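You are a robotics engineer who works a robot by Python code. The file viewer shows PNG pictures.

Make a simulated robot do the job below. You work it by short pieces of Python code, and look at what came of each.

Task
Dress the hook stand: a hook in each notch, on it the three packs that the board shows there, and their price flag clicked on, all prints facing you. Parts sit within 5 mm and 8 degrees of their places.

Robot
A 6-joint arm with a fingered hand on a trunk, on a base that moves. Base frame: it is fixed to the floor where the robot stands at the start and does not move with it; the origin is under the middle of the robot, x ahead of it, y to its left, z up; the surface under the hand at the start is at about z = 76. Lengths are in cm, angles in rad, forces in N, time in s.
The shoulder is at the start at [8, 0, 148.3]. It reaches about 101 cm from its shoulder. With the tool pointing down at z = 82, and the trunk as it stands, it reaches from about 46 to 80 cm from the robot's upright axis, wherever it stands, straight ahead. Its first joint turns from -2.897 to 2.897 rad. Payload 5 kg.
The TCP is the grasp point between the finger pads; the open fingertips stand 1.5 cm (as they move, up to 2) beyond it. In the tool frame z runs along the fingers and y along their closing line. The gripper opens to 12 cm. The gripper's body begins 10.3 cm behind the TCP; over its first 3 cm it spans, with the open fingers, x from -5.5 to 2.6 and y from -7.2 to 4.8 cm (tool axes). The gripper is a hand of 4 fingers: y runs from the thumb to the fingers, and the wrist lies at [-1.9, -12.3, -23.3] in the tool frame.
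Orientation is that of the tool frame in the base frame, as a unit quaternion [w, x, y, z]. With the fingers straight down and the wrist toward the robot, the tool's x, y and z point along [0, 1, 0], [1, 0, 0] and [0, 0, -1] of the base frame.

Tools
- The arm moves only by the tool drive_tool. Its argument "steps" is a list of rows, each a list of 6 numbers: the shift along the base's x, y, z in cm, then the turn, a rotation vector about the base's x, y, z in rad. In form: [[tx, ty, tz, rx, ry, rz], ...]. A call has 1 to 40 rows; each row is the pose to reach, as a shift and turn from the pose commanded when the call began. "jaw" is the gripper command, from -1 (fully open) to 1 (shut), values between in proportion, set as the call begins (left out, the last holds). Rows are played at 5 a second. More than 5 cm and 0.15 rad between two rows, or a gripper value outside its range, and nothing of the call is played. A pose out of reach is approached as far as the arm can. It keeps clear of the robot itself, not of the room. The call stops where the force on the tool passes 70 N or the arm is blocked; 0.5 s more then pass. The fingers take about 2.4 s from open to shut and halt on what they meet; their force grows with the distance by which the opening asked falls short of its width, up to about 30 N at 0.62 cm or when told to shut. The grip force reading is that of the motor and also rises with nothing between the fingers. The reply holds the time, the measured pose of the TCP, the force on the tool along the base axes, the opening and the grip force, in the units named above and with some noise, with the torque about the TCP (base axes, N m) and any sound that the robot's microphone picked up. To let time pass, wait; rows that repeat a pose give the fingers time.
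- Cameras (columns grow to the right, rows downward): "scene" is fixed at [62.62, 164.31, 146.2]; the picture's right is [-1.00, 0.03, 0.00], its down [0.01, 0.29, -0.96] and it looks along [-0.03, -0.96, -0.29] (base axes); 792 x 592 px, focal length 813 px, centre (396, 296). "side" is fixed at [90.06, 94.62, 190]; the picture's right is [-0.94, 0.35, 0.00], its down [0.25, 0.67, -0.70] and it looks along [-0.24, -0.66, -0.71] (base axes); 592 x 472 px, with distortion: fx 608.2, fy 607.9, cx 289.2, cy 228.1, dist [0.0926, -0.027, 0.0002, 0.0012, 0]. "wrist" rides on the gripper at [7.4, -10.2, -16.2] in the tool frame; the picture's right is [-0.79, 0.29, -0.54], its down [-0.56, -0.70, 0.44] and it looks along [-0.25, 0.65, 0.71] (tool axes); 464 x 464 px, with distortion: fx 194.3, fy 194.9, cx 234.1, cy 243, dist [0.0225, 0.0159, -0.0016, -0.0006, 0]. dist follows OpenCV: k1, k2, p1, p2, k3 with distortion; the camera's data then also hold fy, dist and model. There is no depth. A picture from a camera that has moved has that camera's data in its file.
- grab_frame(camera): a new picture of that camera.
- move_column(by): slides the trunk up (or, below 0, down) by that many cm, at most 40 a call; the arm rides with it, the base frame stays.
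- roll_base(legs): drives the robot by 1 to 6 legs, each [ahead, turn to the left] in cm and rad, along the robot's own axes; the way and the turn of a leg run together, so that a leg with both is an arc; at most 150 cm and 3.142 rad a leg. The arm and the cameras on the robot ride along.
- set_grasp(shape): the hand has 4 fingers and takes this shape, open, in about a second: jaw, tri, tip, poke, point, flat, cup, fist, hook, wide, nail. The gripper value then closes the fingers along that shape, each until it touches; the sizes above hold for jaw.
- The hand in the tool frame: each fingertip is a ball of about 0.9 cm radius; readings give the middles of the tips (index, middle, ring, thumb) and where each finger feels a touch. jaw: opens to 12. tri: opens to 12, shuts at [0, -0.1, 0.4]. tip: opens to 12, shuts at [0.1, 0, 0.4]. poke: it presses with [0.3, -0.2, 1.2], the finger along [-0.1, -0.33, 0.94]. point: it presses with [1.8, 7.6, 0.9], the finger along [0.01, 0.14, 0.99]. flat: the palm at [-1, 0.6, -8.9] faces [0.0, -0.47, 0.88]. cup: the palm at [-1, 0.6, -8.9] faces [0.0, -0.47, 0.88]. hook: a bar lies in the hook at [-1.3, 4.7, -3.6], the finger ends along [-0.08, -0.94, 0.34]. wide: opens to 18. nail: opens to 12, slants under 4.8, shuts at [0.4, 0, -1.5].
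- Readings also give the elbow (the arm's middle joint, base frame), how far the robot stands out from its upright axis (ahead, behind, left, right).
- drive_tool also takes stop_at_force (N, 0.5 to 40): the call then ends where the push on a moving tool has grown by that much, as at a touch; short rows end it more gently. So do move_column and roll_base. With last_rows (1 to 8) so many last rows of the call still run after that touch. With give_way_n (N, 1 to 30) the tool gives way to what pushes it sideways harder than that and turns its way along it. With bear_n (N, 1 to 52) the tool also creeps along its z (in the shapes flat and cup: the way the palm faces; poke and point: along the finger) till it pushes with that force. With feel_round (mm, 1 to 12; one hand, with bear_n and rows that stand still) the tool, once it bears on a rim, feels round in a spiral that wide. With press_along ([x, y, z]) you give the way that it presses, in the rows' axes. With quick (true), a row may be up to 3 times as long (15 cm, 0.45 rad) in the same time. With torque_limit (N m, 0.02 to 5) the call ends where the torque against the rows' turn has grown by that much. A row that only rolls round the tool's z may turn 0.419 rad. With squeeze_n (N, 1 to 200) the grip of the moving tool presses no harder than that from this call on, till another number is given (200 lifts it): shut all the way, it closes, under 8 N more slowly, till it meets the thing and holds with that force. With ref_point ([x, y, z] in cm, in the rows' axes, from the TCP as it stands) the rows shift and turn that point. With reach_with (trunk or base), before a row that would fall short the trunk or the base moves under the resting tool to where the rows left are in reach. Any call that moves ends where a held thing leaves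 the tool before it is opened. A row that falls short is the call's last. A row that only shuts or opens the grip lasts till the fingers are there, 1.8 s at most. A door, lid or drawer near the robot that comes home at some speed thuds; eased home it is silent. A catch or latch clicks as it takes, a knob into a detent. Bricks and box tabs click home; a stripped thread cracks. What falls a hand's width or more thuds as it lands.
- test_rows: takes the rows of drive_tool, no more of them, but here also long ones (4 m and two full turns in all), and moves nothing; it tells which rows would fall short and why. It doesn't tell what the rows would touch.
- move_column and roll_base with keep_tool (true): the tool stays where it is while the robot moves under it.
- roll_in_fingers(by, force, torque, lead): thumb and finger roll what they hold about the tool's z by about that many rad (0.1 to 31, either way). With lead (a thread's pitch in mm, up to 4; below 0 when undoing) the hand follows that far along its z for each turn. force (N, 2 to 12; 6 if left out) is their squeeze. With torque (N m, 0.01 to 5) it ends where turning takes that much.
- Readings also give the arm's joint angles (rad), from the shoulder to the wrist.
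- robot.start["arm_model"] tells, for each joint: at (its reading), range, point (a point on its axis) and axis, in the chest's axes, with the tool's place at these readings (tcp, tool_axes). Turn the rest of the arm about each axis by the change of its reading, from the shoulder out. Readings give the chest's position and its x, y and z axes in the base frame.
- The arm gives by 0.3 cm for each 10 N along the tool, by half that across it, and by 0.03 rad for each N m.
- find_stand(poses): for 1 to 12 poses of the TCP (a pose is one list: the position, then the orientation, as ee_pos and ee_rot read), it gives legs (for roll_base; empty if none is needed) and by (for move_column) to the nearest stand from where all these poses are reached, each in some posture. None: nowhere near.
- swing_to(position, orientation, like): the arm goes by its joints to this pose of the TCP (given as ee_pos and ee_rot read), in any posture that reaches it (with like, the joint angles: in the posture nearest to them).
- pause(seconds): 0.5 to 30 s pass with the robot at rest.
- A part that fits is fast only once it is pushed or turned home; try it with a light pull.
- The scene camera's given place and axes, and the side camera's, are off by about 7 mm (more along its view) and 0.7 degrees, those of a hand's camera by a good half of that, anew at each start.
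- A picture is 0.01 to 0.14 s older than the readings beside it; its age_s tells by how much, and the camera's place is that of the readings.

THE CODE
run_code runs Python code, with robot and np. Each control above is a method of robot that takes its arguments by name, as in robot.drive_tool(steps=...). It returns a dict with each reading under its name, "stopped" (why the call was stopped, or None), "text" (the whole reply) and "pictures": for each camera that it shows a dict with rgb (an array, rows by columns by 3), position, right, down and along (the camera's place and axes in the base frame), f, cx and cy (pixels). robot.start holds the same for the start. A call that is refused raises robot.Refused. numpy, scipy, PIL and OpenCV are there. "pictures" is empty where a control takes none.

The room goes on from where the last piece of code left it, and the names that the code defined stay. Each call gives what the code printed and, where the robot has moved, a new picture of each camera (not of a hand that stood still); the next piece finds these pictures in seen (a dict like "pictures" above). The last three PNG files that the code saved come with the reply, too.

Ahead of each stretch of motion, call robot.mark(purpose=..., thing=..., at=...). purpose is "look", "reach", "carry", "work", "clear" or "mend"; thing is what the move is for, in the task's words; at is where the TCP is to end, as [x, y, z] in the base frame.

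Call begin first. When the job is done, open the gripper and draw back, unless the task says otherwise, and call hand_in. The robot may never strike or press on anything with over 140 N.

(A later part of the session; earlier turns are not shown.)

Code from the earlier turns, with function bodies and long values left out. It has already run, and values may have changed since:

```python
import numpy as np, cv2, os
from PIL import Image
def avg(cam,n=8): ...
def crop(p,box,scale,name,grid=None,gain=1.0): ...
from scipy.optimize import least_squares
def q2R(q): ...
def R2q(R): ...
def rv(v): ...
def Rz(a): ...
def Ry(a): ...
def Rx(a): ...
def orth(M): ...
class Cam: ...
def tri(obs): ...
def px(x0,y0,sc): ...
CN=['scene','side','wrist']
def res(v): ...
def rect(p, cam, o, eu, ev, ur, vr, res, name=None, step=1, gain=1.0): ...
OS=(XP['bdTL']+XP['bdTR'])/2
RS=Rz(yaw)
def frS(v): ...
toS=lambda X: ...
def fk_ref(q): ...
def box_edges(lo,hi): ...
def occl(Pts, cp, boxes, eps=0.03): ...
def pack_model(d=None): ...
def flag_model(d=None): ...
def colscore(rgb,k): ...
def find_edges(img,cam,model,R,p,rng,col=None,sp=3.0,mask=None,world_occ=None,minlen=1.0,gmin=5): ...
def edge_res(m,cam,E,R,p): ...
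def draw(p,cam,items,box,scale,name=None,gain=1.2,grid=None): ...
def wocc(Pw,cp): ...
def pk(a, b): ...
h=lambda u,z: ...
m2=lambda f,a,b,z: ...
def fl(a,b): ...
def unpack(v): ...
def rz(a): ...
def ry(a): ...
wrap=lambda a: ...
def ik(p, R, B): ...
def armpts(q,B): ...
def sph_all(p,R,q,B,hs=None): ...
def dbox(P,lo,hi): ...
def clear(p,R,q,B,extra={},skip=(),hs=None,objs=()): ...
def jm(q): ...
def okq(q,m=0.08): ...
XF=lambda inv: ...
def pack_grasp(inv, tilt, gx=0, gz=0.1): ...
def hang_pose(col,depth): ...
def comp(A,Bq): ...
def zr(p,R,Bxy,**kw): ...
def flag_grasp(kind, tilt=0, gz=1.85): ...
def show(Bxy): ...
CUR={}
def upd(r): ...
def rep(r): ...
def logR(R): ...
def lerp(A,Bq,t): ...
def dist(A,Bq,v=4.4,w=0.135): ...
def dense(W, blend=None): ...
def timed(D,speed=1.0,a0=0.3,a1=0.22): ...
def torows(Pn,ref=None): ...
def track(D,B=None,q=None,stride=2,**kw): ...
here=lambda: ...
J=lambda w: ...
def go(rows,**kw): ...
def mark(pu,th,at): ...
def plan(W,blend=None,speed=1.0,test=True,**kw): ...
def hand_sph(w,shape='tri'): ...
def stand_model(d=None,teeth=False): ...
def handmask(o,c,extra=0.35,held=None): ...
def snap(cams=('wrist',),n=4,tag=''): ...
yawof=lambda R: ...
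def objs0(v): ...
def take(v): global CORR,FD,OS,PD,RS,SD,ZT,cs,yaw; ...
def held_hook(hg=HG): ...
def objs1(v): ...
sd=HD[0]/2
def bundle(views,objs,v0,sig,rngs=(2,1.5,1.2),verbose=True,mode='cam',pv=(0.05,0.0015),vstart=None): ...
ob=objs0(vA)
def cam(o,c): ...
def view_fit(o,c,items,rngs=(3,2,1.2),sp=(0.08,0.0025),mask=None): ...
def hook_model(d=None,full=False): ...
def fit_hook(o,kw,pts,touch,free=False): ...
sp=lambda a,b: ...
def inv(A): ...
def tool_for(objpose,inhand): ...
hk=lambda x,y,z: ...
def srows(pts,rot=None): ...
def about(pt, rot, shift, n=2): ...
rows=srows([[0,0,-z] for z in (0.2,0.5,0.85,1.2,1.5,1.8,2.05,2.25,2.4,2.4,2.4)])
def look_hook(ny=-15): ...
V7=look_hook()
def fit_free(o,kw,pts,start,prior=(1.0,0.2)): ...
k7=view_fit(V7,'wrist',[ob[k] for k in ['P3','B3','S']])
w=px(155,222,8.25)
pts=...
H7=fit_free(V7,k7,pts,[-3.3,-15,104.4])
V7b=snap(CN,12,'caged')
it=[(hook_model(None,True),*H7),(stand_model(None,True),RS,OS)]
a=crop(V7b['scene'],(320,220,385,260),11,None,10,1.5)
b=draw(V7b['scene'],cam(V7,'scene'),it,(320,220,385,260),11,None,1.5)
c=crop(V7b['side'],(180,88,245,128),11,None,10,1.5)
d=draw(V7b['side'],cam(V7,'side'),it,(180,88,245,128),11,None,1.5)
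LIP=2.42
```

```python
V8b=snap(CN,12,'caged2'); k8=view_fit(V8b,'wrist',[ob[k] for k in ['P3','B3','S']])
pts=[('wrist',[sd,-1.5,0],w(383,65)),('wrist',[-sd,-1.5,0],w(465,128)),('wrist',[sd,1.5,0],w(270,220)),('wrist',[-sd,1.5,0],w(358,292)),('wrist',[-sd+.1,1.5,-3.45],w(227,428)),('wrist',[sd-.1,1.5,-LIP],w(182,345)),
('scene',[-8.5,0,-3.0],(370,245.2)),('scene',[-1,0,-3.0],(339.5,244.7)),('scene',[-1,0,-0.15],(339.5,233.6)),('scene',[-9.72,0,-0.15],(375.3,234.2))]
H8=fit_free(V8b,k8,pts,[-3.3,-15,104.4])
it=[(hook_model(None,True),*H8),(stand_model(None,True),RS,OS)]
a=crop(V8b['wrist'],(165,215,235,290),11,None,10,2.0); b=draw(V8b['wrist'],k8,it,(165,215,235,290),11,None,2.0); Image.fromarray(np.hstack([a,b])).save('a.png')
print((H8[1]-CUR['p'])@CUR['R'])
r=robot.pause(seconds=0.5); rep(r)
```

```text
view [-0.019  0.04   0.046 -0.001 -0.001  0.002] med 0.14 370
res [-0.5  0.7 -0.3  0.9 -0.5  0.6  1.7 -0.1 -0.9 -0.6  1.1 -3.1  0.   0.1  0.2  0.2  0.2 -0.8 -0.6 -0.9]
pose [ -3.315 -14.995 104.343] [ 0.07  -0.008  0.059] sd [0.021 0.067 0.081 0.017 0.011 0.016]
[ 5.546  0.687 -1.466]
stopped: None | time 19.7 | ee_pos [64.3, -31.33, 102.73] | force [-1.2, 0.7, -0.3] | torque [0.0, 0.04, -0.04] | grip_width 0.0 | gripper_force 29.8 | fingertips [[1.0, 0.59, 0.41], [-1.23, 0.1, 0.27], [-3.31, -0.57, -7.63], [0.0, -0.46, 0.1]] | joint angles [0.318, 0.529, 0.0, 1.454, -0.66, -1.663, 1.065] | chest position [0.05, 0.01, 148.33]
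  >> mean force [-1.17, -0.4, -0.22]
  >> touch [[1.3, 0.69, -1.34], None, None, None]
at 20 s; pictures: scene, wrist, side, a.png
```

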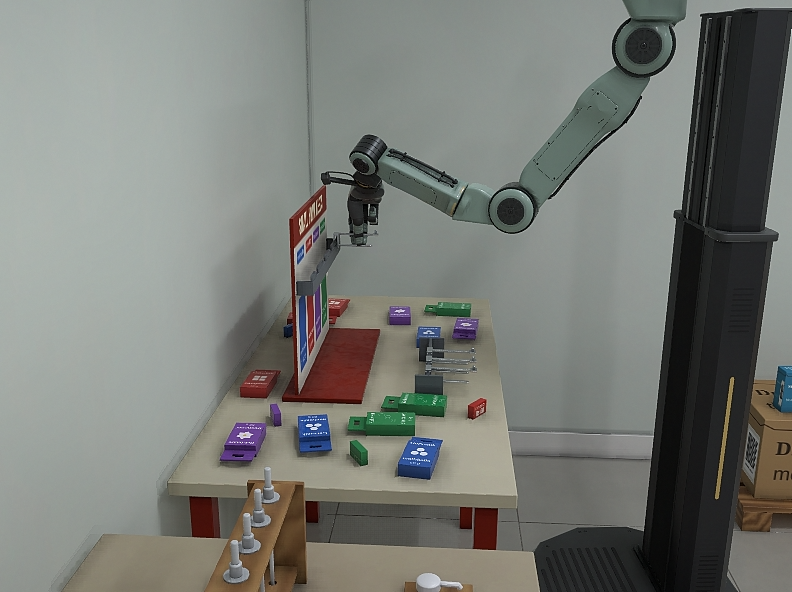

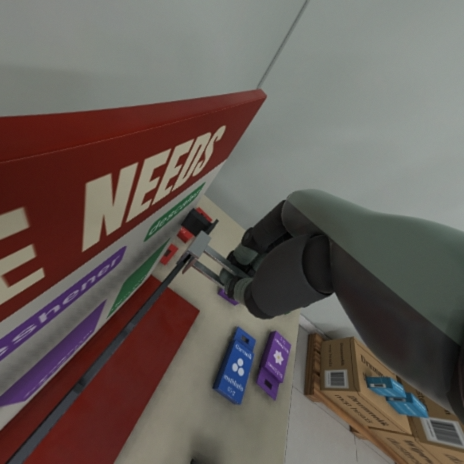

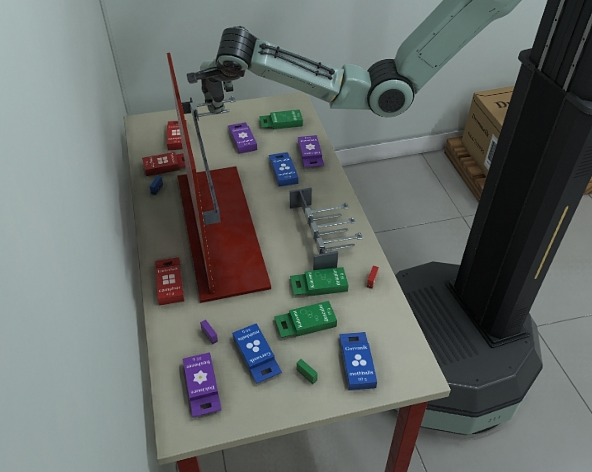

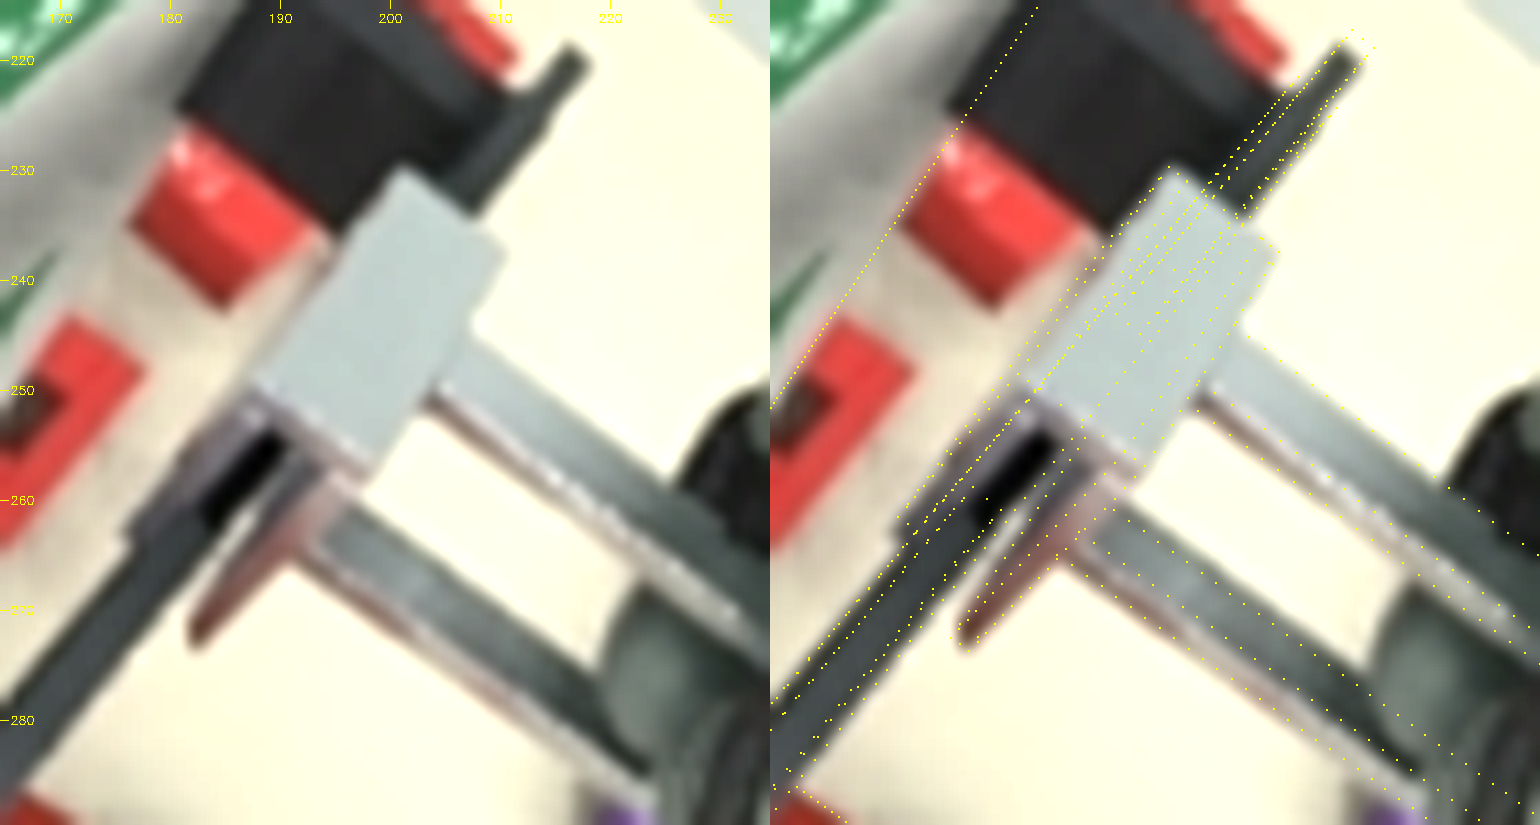

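```python
rows=about(frS([-3.3,-15,102.5]),RS@[-0.04,0,-0.065],RS@[0.03,-0.03,0],3)
last=np.array(rows[-1]); rows+=[list(last+[0,0,-z,0,0,0]) for z in (0.1,0.25,0.4,0.5,0.5,0.5)]
r=go([[float(x) for x in a] for a in rows],stop_at_force=4); print(toS(CUR['p']))
V9=look_hook()
```

```text
stopped: stopped in row 8: the force on the tool changed by as much as was asked; the commanded pose now lies on the row's line, as far along as the tool got | time 21.9 | ee_pos [64.4, -31.08, 102.53] | force [-0.2, -0.2, 1.8] | torque [0.01, -0.05, -0.04] | grip_width 0.0 | gripper_force 29.9 | fingertips [[1.0, 0.59, 0.41], [-1.23, 0.1, 0.27], [-3.31, -0.57, -7.63], [0.0, -0.46, 0.1]] | joint angles [0.29, 0.541, 0.0, 1.41, -0.723, -1.681, 1.141] | chest position [0.06, 0.05, 148.32]
  >> touch [[1.23, 0.68, -1.23], None, None, None]
  >> joints allow a turn about the tool's z of [1.222, -3.142]
  >> stopped in row 8 the force on the tool changed by as much as was asked; the commanded pose now lies on the row's line, as far along as the tool got
[ -8.781 -14.837 102.53 ]
at 22 s; pictures: scene, wrist, side, a.png
```

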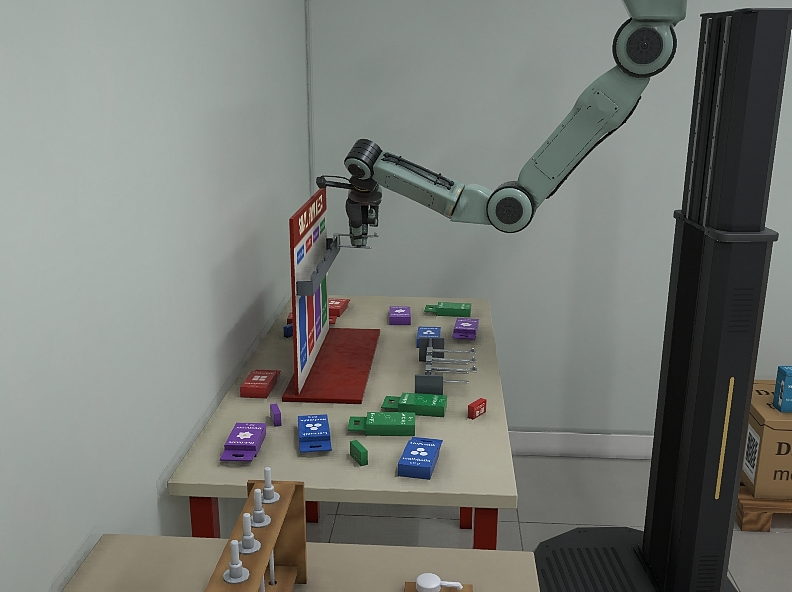

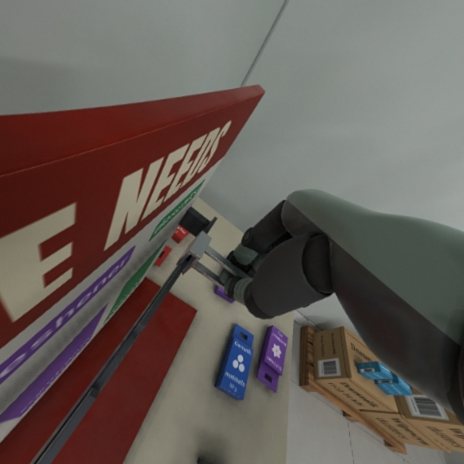

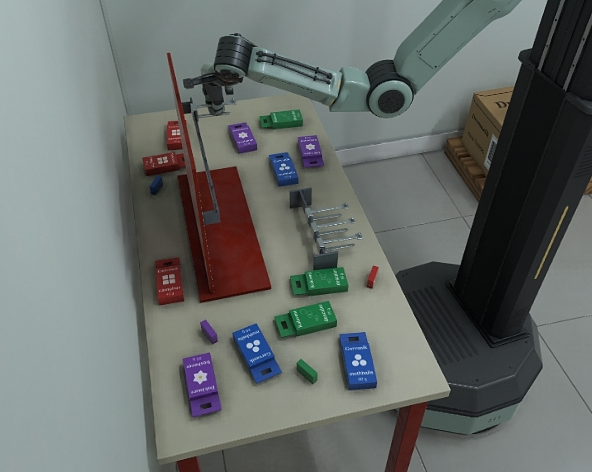

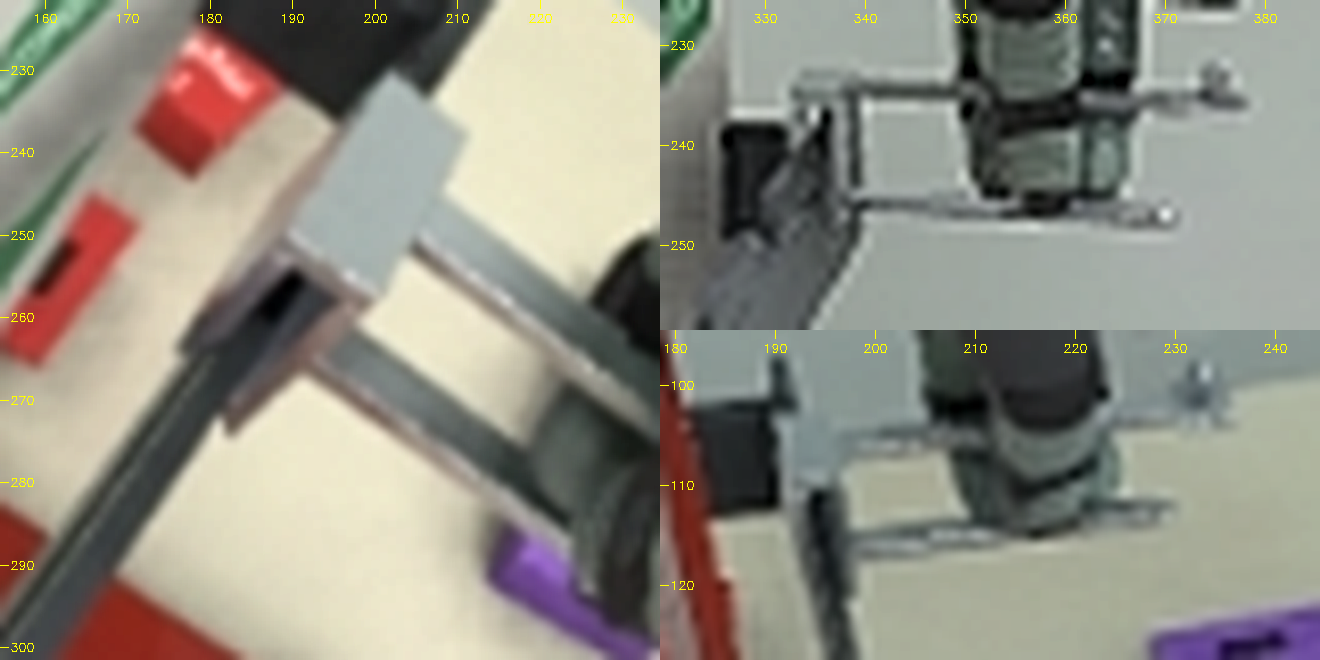

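```python
V9b=snap(CN,12,'caged3'); k9=view_fit(V9b,'wrist',[ob[k] for k in ['P3','B3','S']])
pts=[('wrist',[sd,-1.5,0],w(393,71)),('wrist',[-sd,-1.5,0],w(470,133)),('wrist',[sd,1.5,0],w(287,233)),('wrist',[-sd,1.5,0],w(371,301)),('wrist',[-sd+.1,1.5,-3.45],w(229,435)),('wrist',[sd-.1,1.5,-LIP],w(184,352)),
('scene',[-8.5,0,-3.0],(370,247)),('scene',[-1,0,-3.0],(339.5,245.9)),('scene',[-1,0,-0.15],(339.5,234.6)),('scene',[-9.72,0,-0.15],(375.3,235.4))]
H9=fit_free(V9b,k9,pts,[-3.3,-15,104.2])
it=[(hook_model(None,True),*H9),(stand_model(None,True),RS,OS)]
a=crop(V9b['wrist'],(160,215,230,295),11,None,10,2.2); b=draw(V9b['wrist'],k9,it,(160,215,230,295),11,None,2.2); Image.fromarray(np.hstack([a,b])).save('a.png')
print((H9[1]-CUR['p'])@CUR['R'],'camera',toS(k9.p))
a=crop(V9b['scene'],(295,160,385,260),8,None,10,1.4); b=crop(V9b['wrist'],(20,280,200,464),4.35,None,20,2.2); Image.fromarray(np.hstack([a,b[:800]])).save('b.png')
```

```text
view [-0.016  0.146  0.059  0.001 -0.002  0.002] med 0.18 338
res [-2.1  0.5 -0.1  1.  -2.3 -0.2  1.5  0.2 -0.  -0.1  2.2 -2.3 -0.2 -0.3  0.1 -0.5  0.5 -0.8 -0.4  0.5]
pose [ -3.376 -14.752 104.164] [ 0.041 -0.023  0.021] sd [0.026 0.067 0.081 0.018 0.012 0.019]
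[ 5.413  0.416 -1.556] camera [ -2.131  -2.348 117.674]
at 22 s; pictures: a.png, b.png
```

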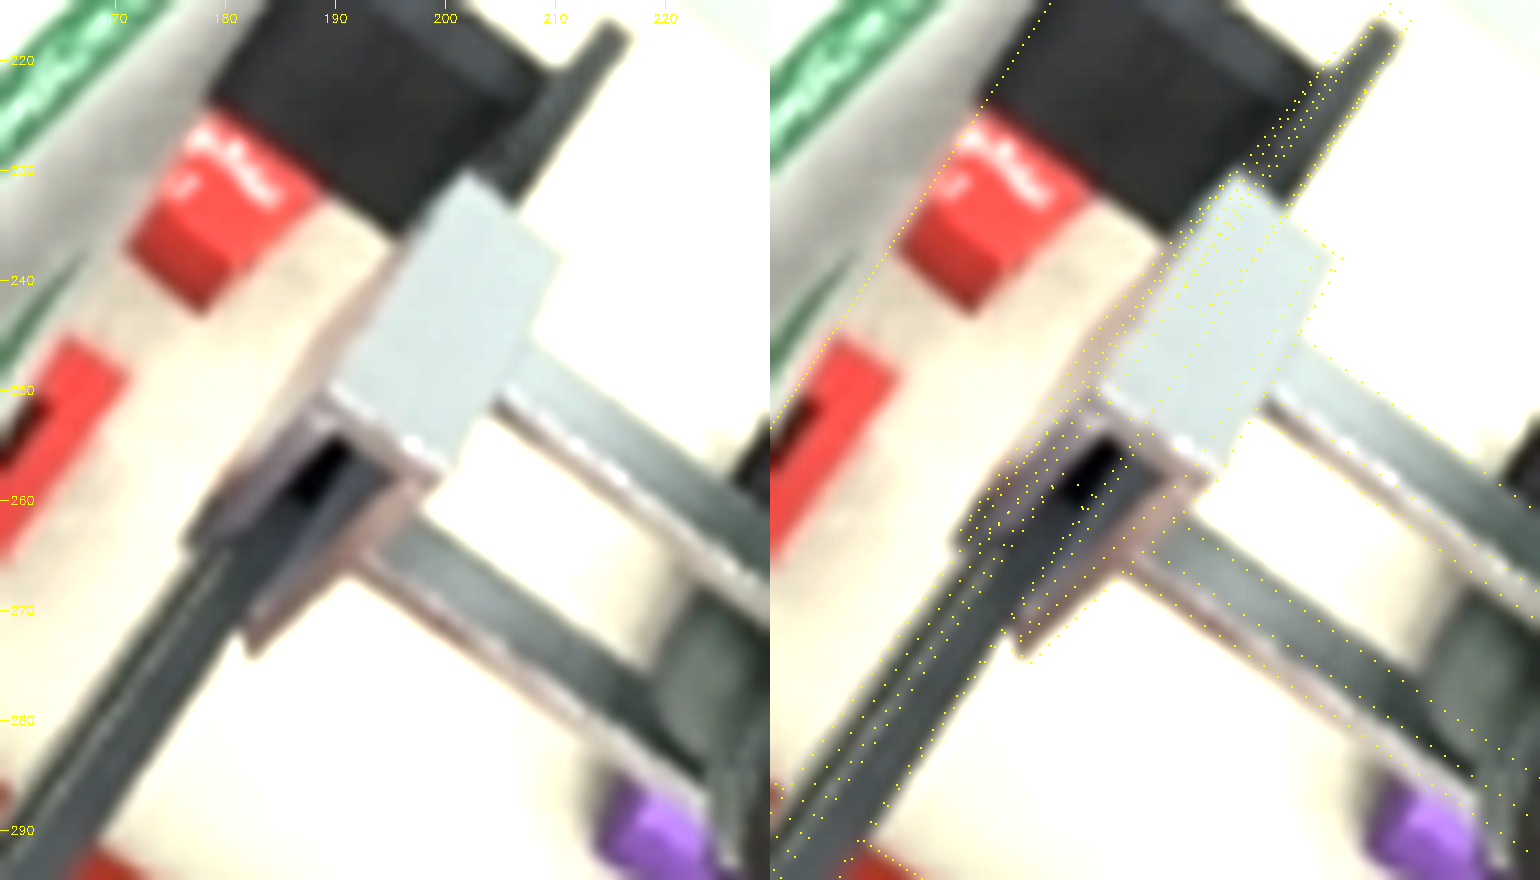

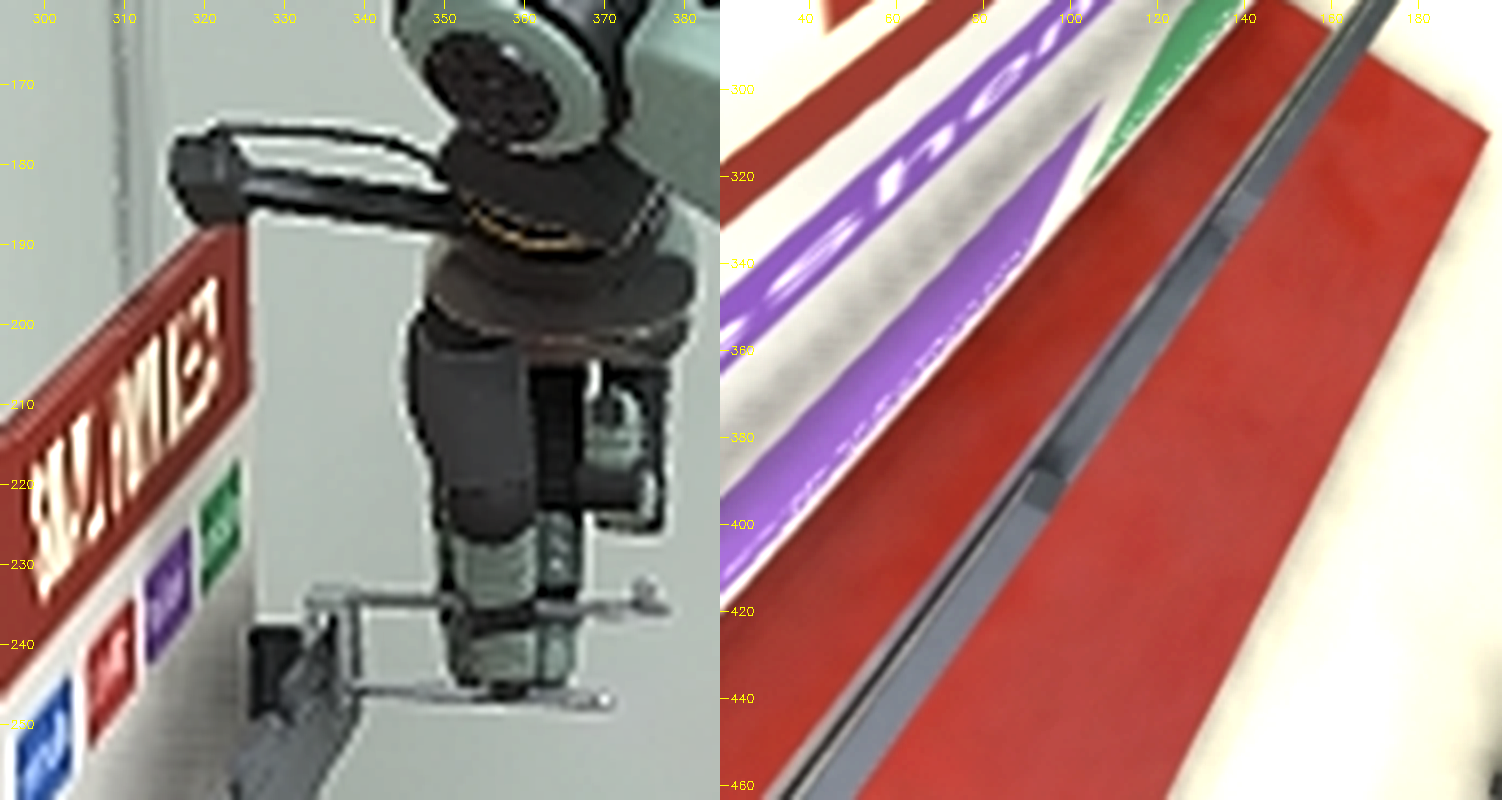

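```python
rows=about(frS([-3.3,-15,102]),RS@[0,0.02,-0.015],RS@[0.16,-0.15,0.2],2); rows+=[rows[-1]]*3
r=go(rows); print(toS(CUR['p']))
V10=look_hook()
```

```text
stopped: None | time 22.9 | ee_pos [64.54, -31.25, 102.74] | force [-2.0, 0.2, -0.1] | torque [0.04, 0.01, -0.07] | grip_width 0.0 | gripper_force 30.2 | fingertips [[1.0, 0.59, 0.41], [-1.23, 0.1, 0.27], [-3.31, -0.57, -7.63], [0.0, -0.46, 0.1]] | joint angles [0.288, 0.56, 0.0, 1.382, -0.731, -1.698, 1.148] | chest position [0.03, 0.04, 148.33]
  >> mean force [-2.6, 1.66, -0.08]
  >> touch [[1.15, 0.67, -1.4], None, None, None]
  >> joints allow a turn about the tool's z of [1.047, -3.142]
[ -8.624 -14.992 102.74 ]
at 23 s; pictures: scene, wrist, side, a.png
```

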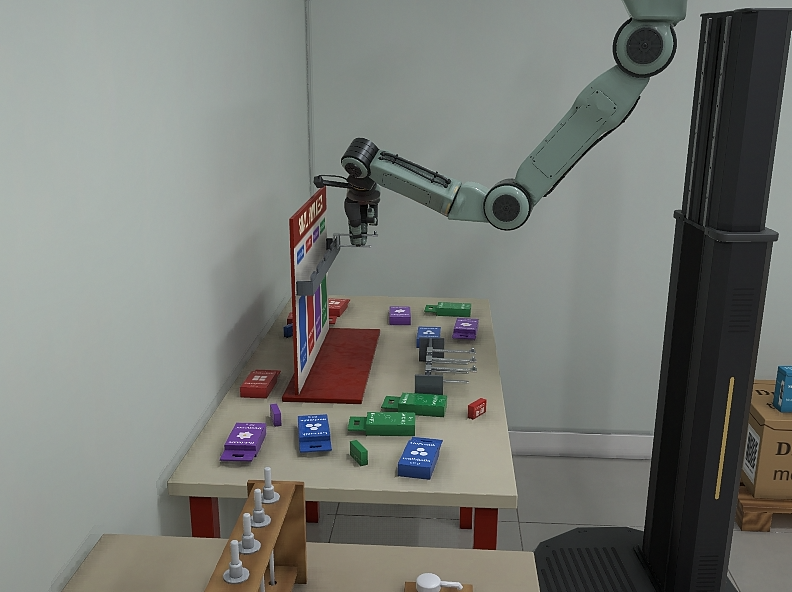

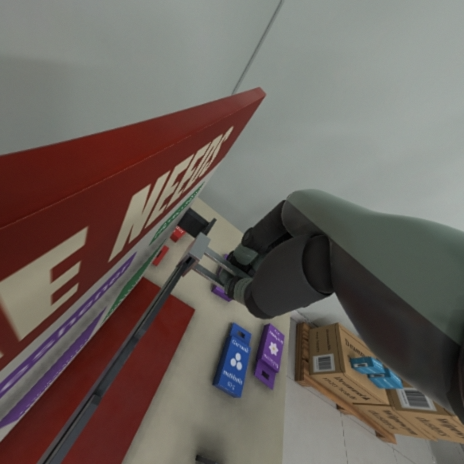

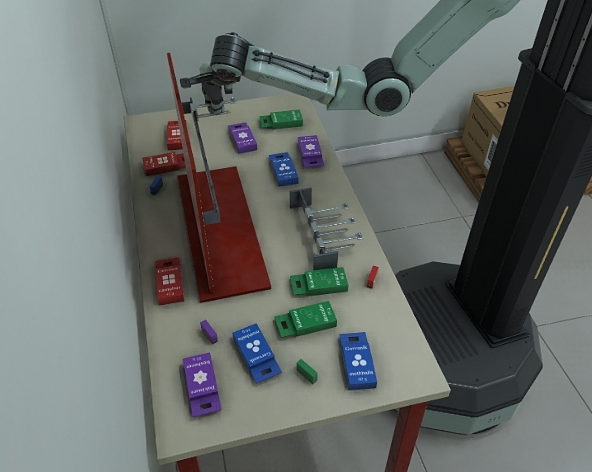

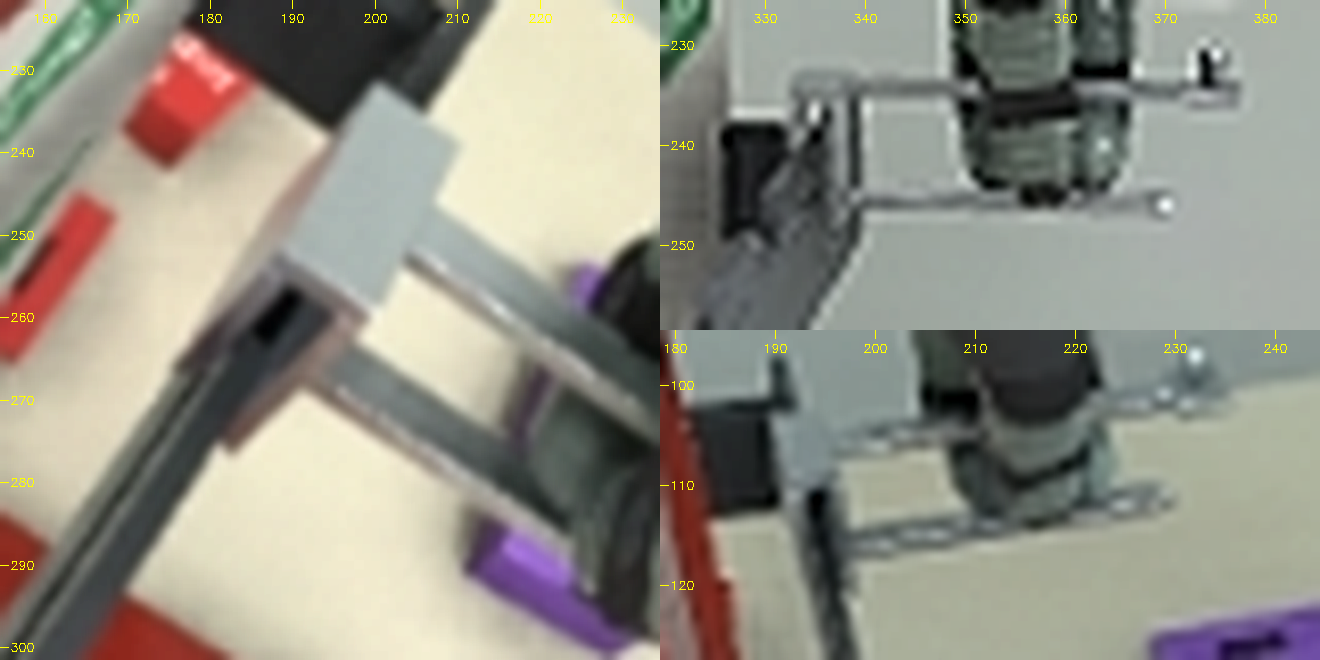

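```python
r=go(srows([[-0.04,0,0.03]]*5),squeeze_n=2,jaw=1); print(toS(CUR['p']))
V11=look_hook()
```

```text
stopped: None | time 24.4 | ee_pos [64.67, -31.19, 102.81] | force [0.5, 0.5, -0.5] | torque [-0.01, 0.0, 0.0] | grip_width 0.0 | gripper_force 2.2 | fingertips [[1.12, 0.57, 0.44], [-1.18, 0.32, 0.33], [-3.29, -0.78, -7.32], [0.14, -0.71, 0.3]] | joint angles [0.288, 0.562, 0.0, 1.382, -0.731, -1.696, 1.148] | chest position [0.09, 0.02, 148.33]
  >> mean force [-0.55, 0.26, -0.44]
  >> joints allow a turn about the tool's z of [1.047, -3.142]
[ -8.501 -14.918 102.81 ]
at 24 s; pictures: scene, wrist, side, a.png
```

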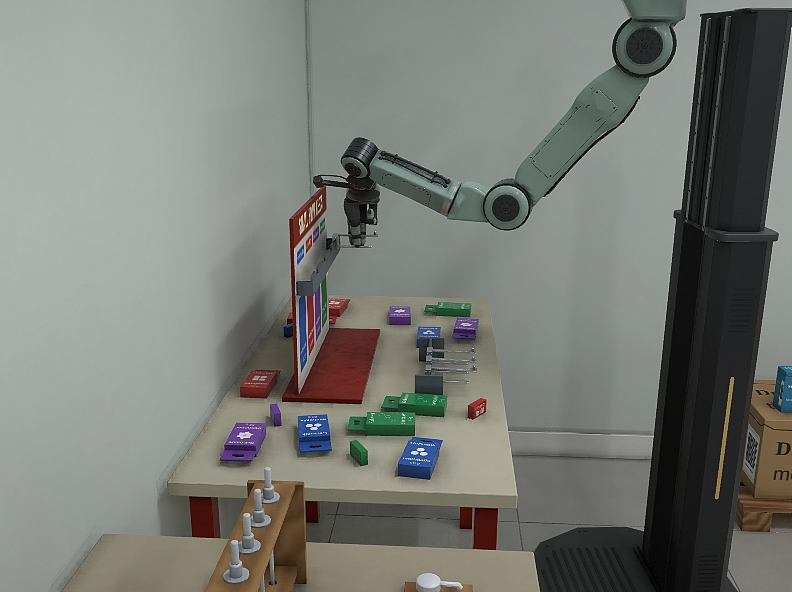

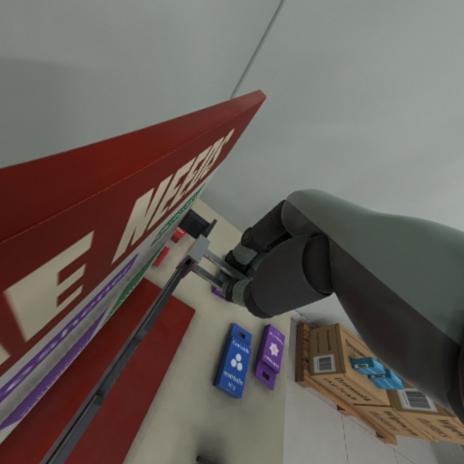

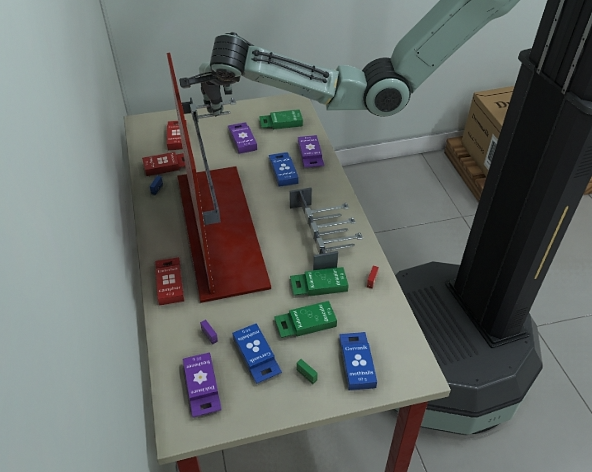

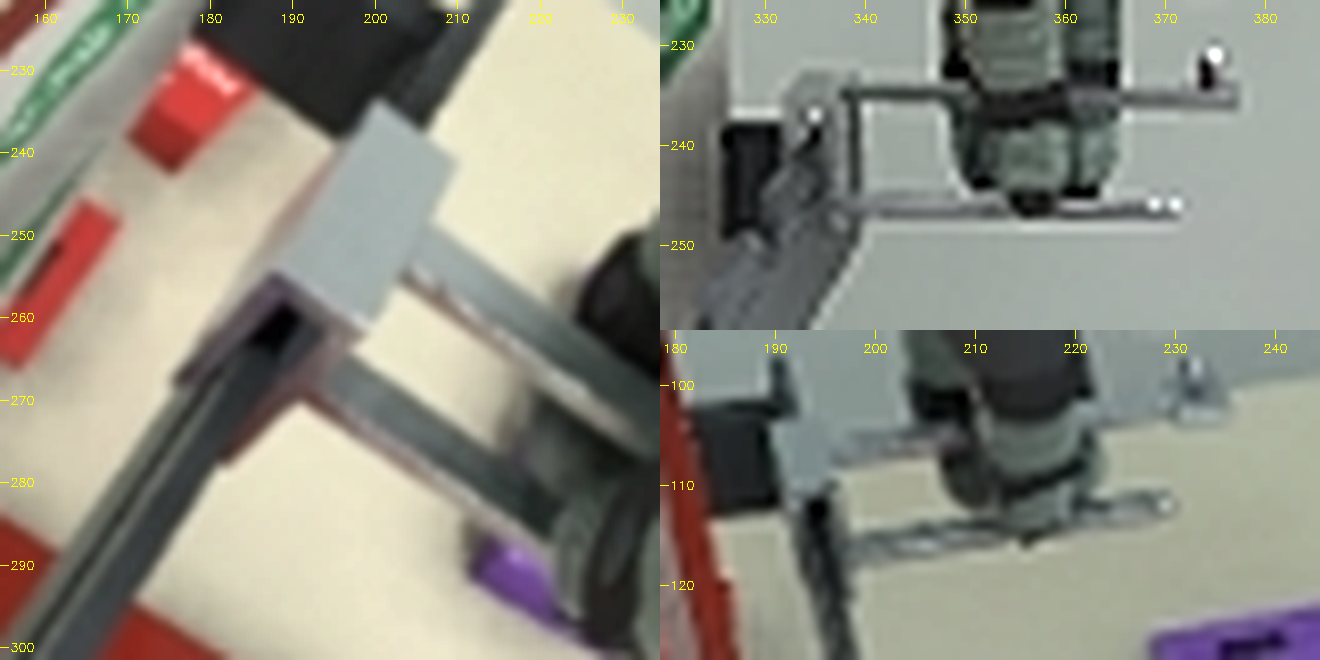

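```python
piv=CUR['p']+CUR['R']@[0.6,0.3,-1.2]
rows=about(piv,RS@[0,-0.08,0],RS@[-0.03,-0.1,-0.75],8); rows+=[rows[-1]]*2
r=go(rows,stop_at_force=2.0); print(toS(CUR['p']))
V12=look_hook()
```

```text
stopped: None | time 26.5 | ee_pos [64.62, -31.3, 101.88] | force [-0.6, 1.0, -0.5] | torque [0.02, 0.04, -0.02] | grip_width 0.0 | gripper_force 2.0 | fingertips [[1.14, 0.7, 0.42], [-1.18, 0.32, 0.33], [-3.21, -0.83, -6.96], [0.08, -0.8, 0.3]] | joint angles [0.295, 0.517, 0.0, 1.426, -0.712, -1.642, 1.197] | chest position [0.08, 0.01, 148.33]
  >> mean force [0.35, 0.25, -0.83]
  >> touch [[0.87, 0.23, -0.19], None, None, None]
  >> joints allow a turn about the tool's z of [1.222, -3.316]
[ -8.54  -15.033 101.88 ]
at 27 s; pictures: scene, wrist, side, a.png
```

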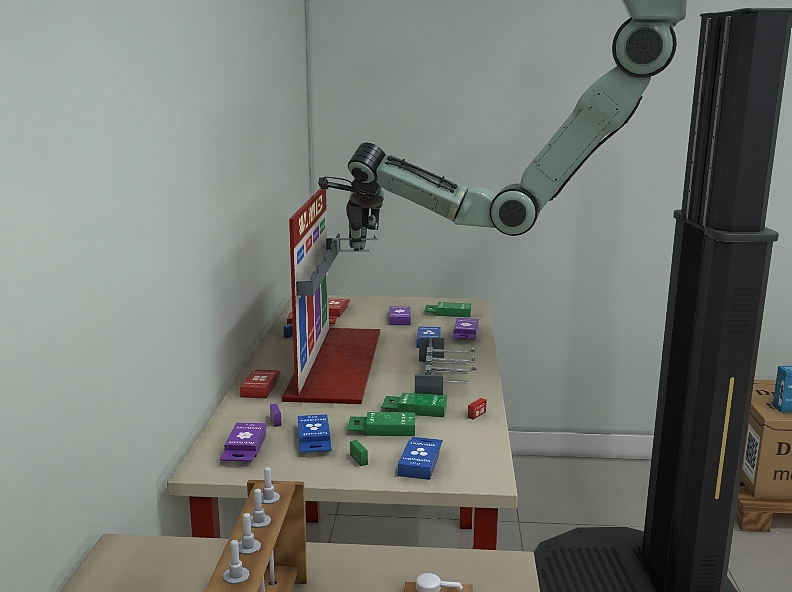

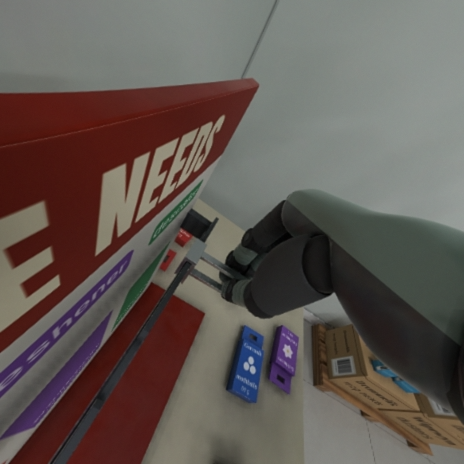

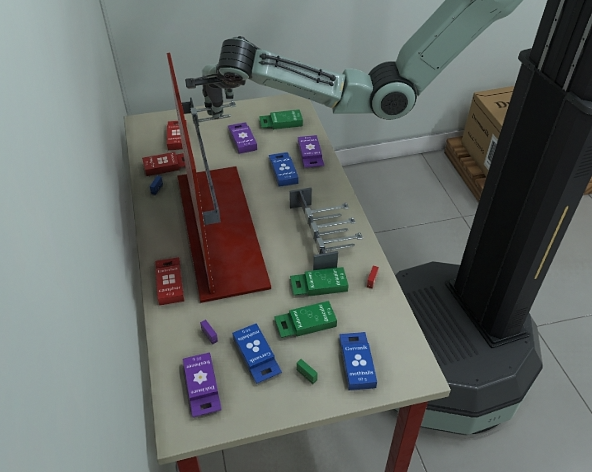

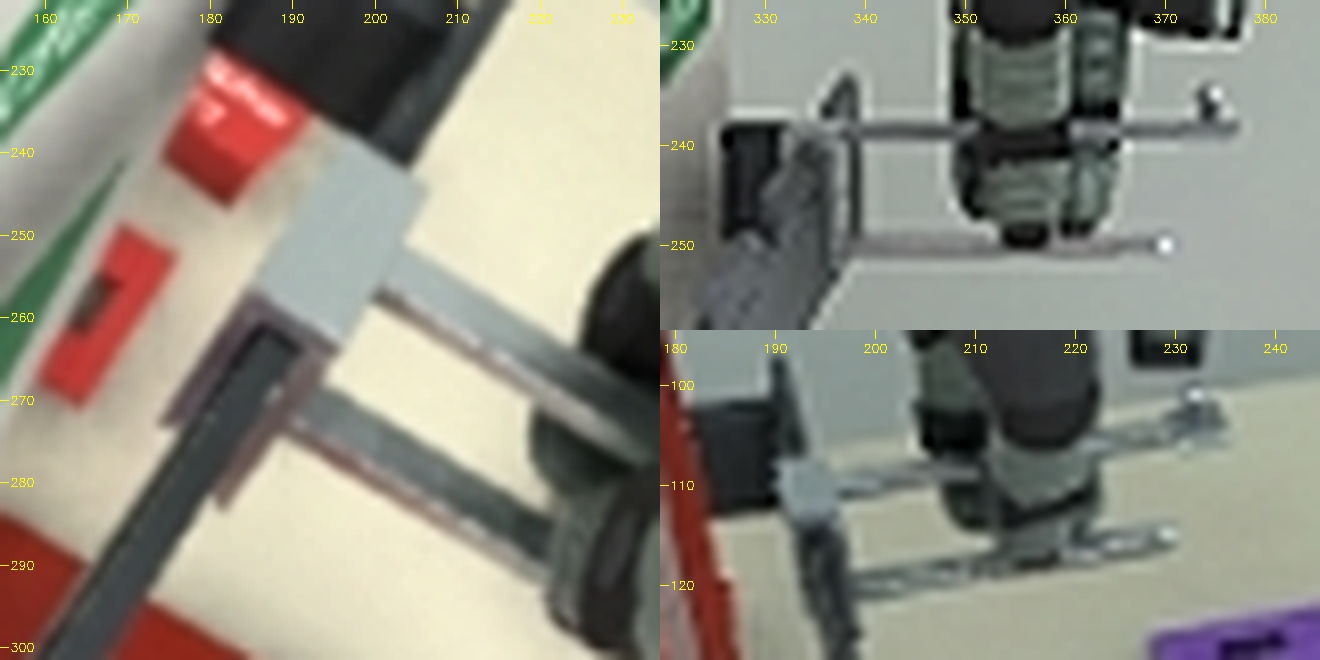

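```python
piv=CUR['p']+CUR['R']@[0.6,0.3,-1.2]
rows=about(piv,RS@[0,-0.06,0],RS@[0,-0.1,-1.05],9); rows+=[rows[-1]]*2
r=go(rows,stop_at_force=2.0); print(toS(CUR['p']))
V13=look_hook()
```

```text
stopped: None | time 28.9 | ee_pos [64.61, -31.38, 100.98] | force [0.1, 0.9, 1.8] | torque [-0.01, -0.03, -0.03] | grip_width 0.0 | gripper_force 2.2 | fingertips [[1.1, 0.55, 0.52], [-1.18, 0.32, 0.33], [-3.21, -0.83, -6.96], [0.08, -0.8, 0.3]] | joint angles [0.302, 0.482, 0.0, 1.452, -0.693, -1.593, 1.237] | chest position [0.06, 0.05, 148.33]
  >> mean force [-0.16, 0.92, 1.33]
  >> touch [None, None, None, [-0.1, -0.46, 0.32]]
  >> joints allow a turn about the tool's z of [1.396, -3.491]
[ -8.541 -15.114 100.98 ]
at 29 s; pictures: scene, wrist, side, a.png
```

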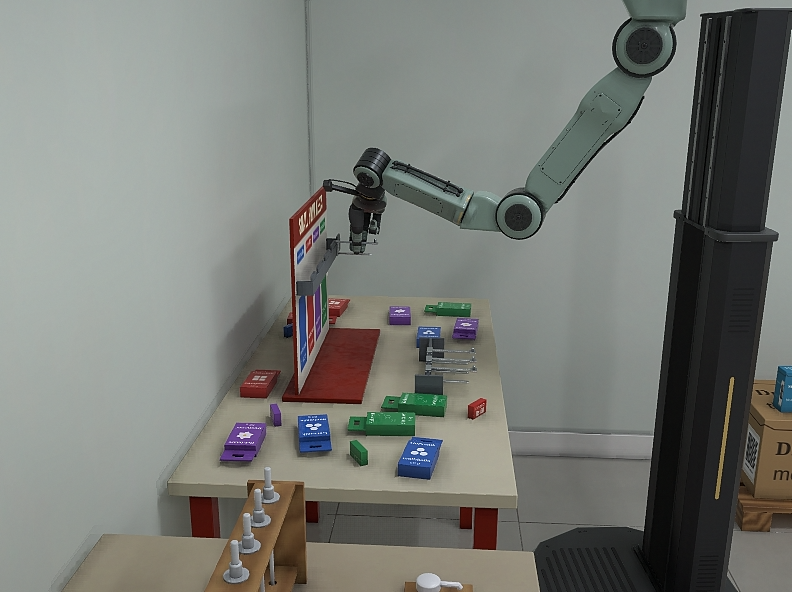

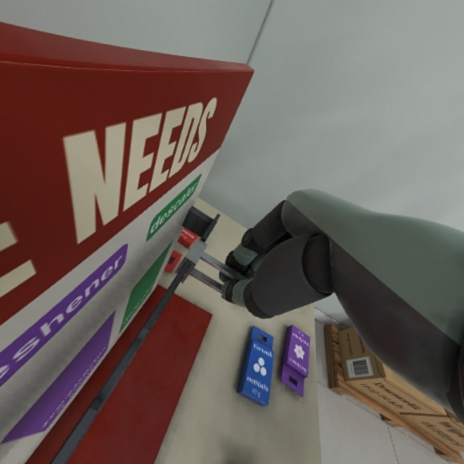

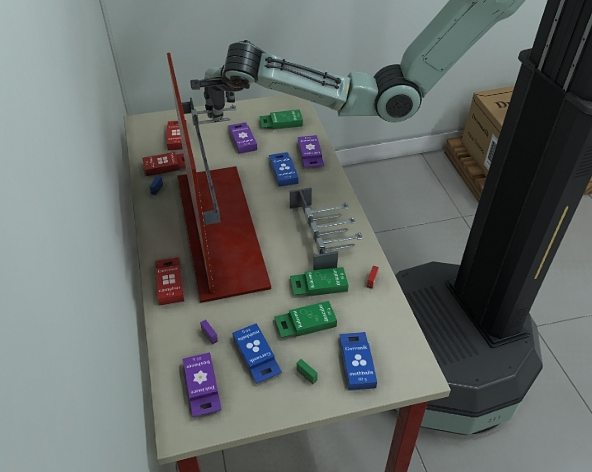

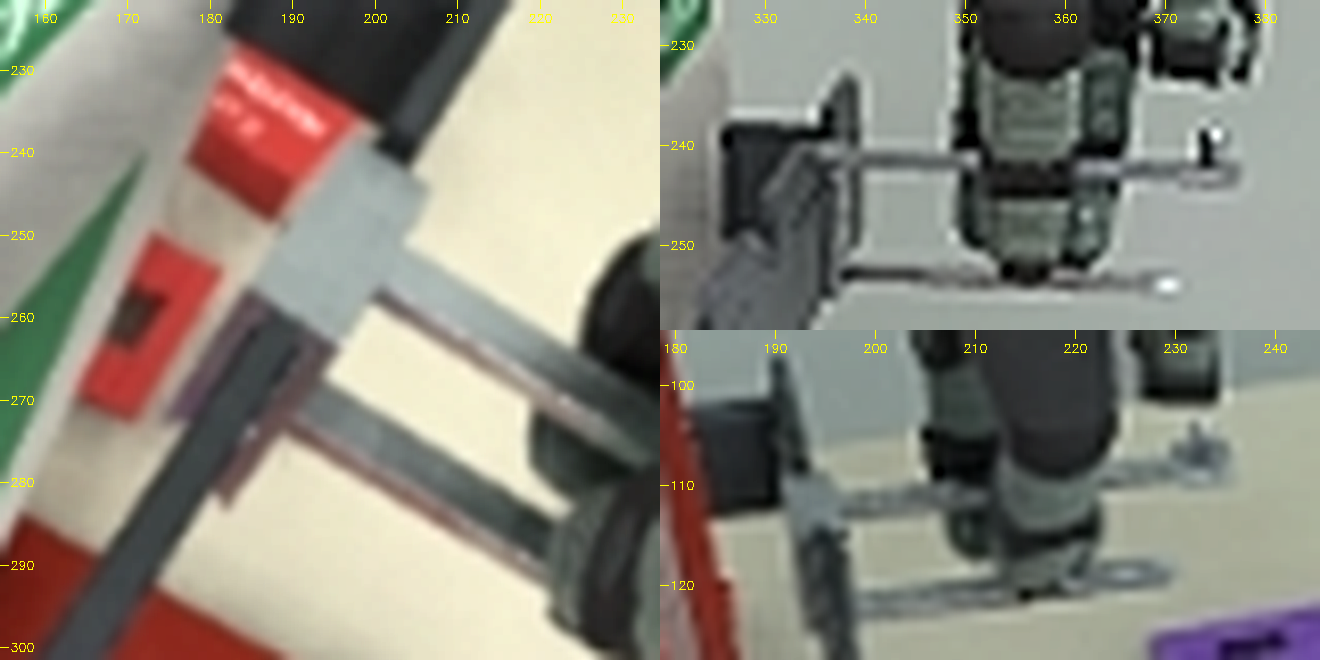

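```python
V13b=snap(CN,10,'seated?'); k13=view_fit(V13b,'wrist',[ob[k] for k in ['P3','B3','S']])
pts=[('wrist',[sd,-1.5,0],w(362,130)),('wrist',[-sd,-1.5,0],w(430,183)),('wrist',[sd,1.5,0],w(252,284)),('wrist',[-sd,1.5,0],w(336,343)),('wrist',[-sd+.1,1.5,-3.45],w(222,505)),('wrist',[sd-.1,1.5,-LIP],w(172,415)),
('scene',[-8.5,0,-3.0],(370,254)),('scene',[-1,0,-3.0],(339.5,252.8)),('scene',[-1,0,-0.15],(339.5,241.4)),('scene',[-9.72,0,-0.15],(374.5,242.8))]
H13=fit_free(V13b,k13,pts,[-3.3,-15,102.3])
it=[(hook_model(None,True),*H13),(stand_model(None,True),RS,OS)]
a=crop(V13b['wrist'],(160,215,230,295),10,None,10,2.2); b=draw(V13b['wrist'],k13,it,(160,215,230,295),10,None,2.2); Image.fromarray(np.hstack([a,b])).save('a.png')
```

```text
view [ 0.007  0.077 -0.03   0.    -0.001 -0.001] med 0.16 361
res [-5.   0.8  0.9  1.2 -2.3 -0.1  2.7  0.2  0.1 -0.5  0.9 -0.8 -1.6 -0.  -0.9  0.  -0.3 -0.2  0.3 -0.3]
pose [ -3.237 -14.977 102.349] [ 0.117 -0.021  0.009] sd [0.033 0.06  0.082 0.019 0.013 0.024]
at 29 s; pictures: a.png
```

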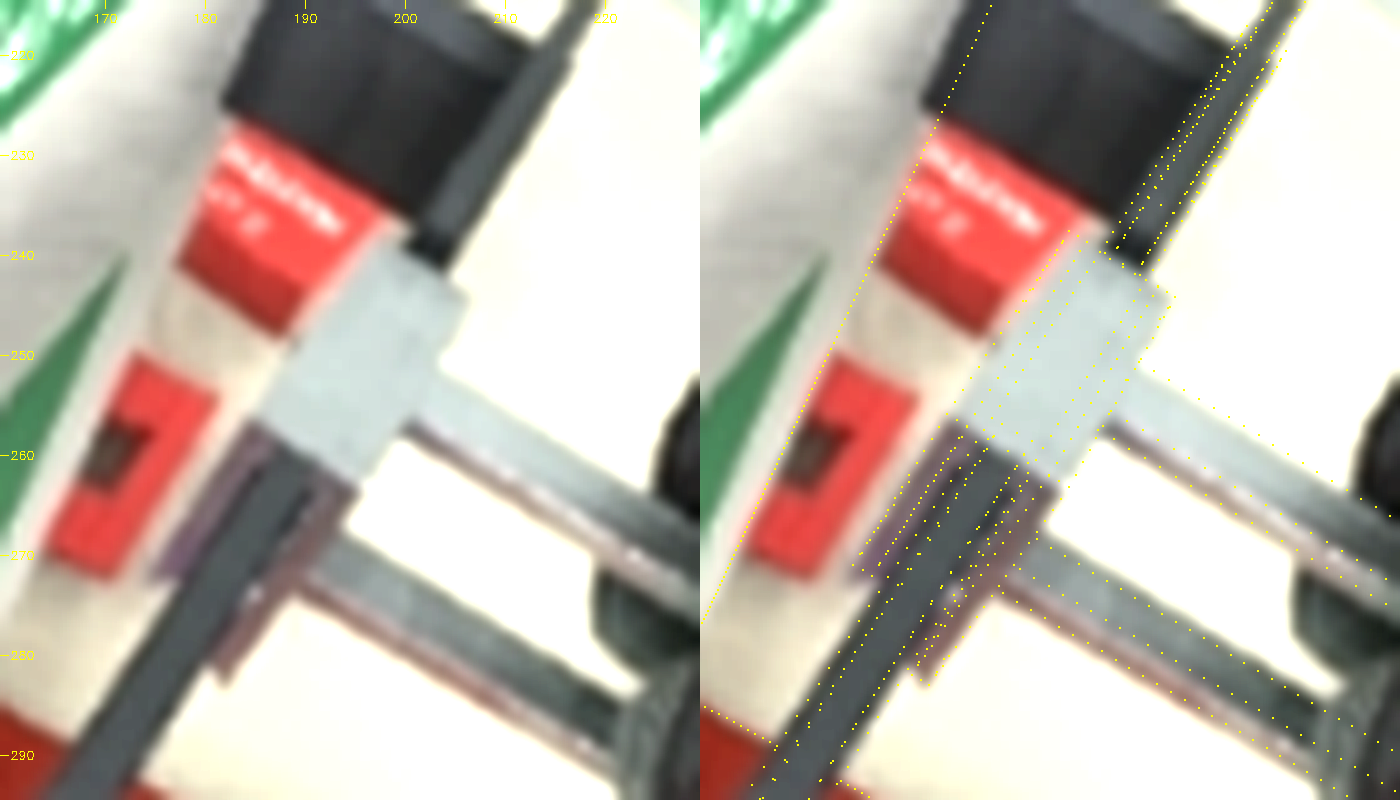

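```python
r=go(srows([[0,0.08,0.2],[0,0.12,0.4],[0,0.12,0.4],[0,0.12,0.3]]))
V14=look_hook()
```

```text
stopped: None | time 30.0 | ee_pos [64.72, -31.26, 101.2] | force [0.1, 0.0, -0.4] | torque [0.0, -0.01, -0.04] | grip_width 0.0 | gripper_force 2.5 | fingertips [[1.06, 0.69, 0.49], [-1.18, 0.32, 0.33], [-3.21, -0.83, -6.96], [0.08, -0.8, 0.3]] | joint angles [0.3, 0.483, 0.0, 1.459, -0.695, -1.6, 1.234] | chest position [0.09, 0.01, 148.33]
  >> touch [[1.01, 0.33, -0.35], None, None, None]
  >> joints allow a turn about the tool's z of [1.571, -3.491]
at 30 s; pictures: scene, wrist, side, a.png
```

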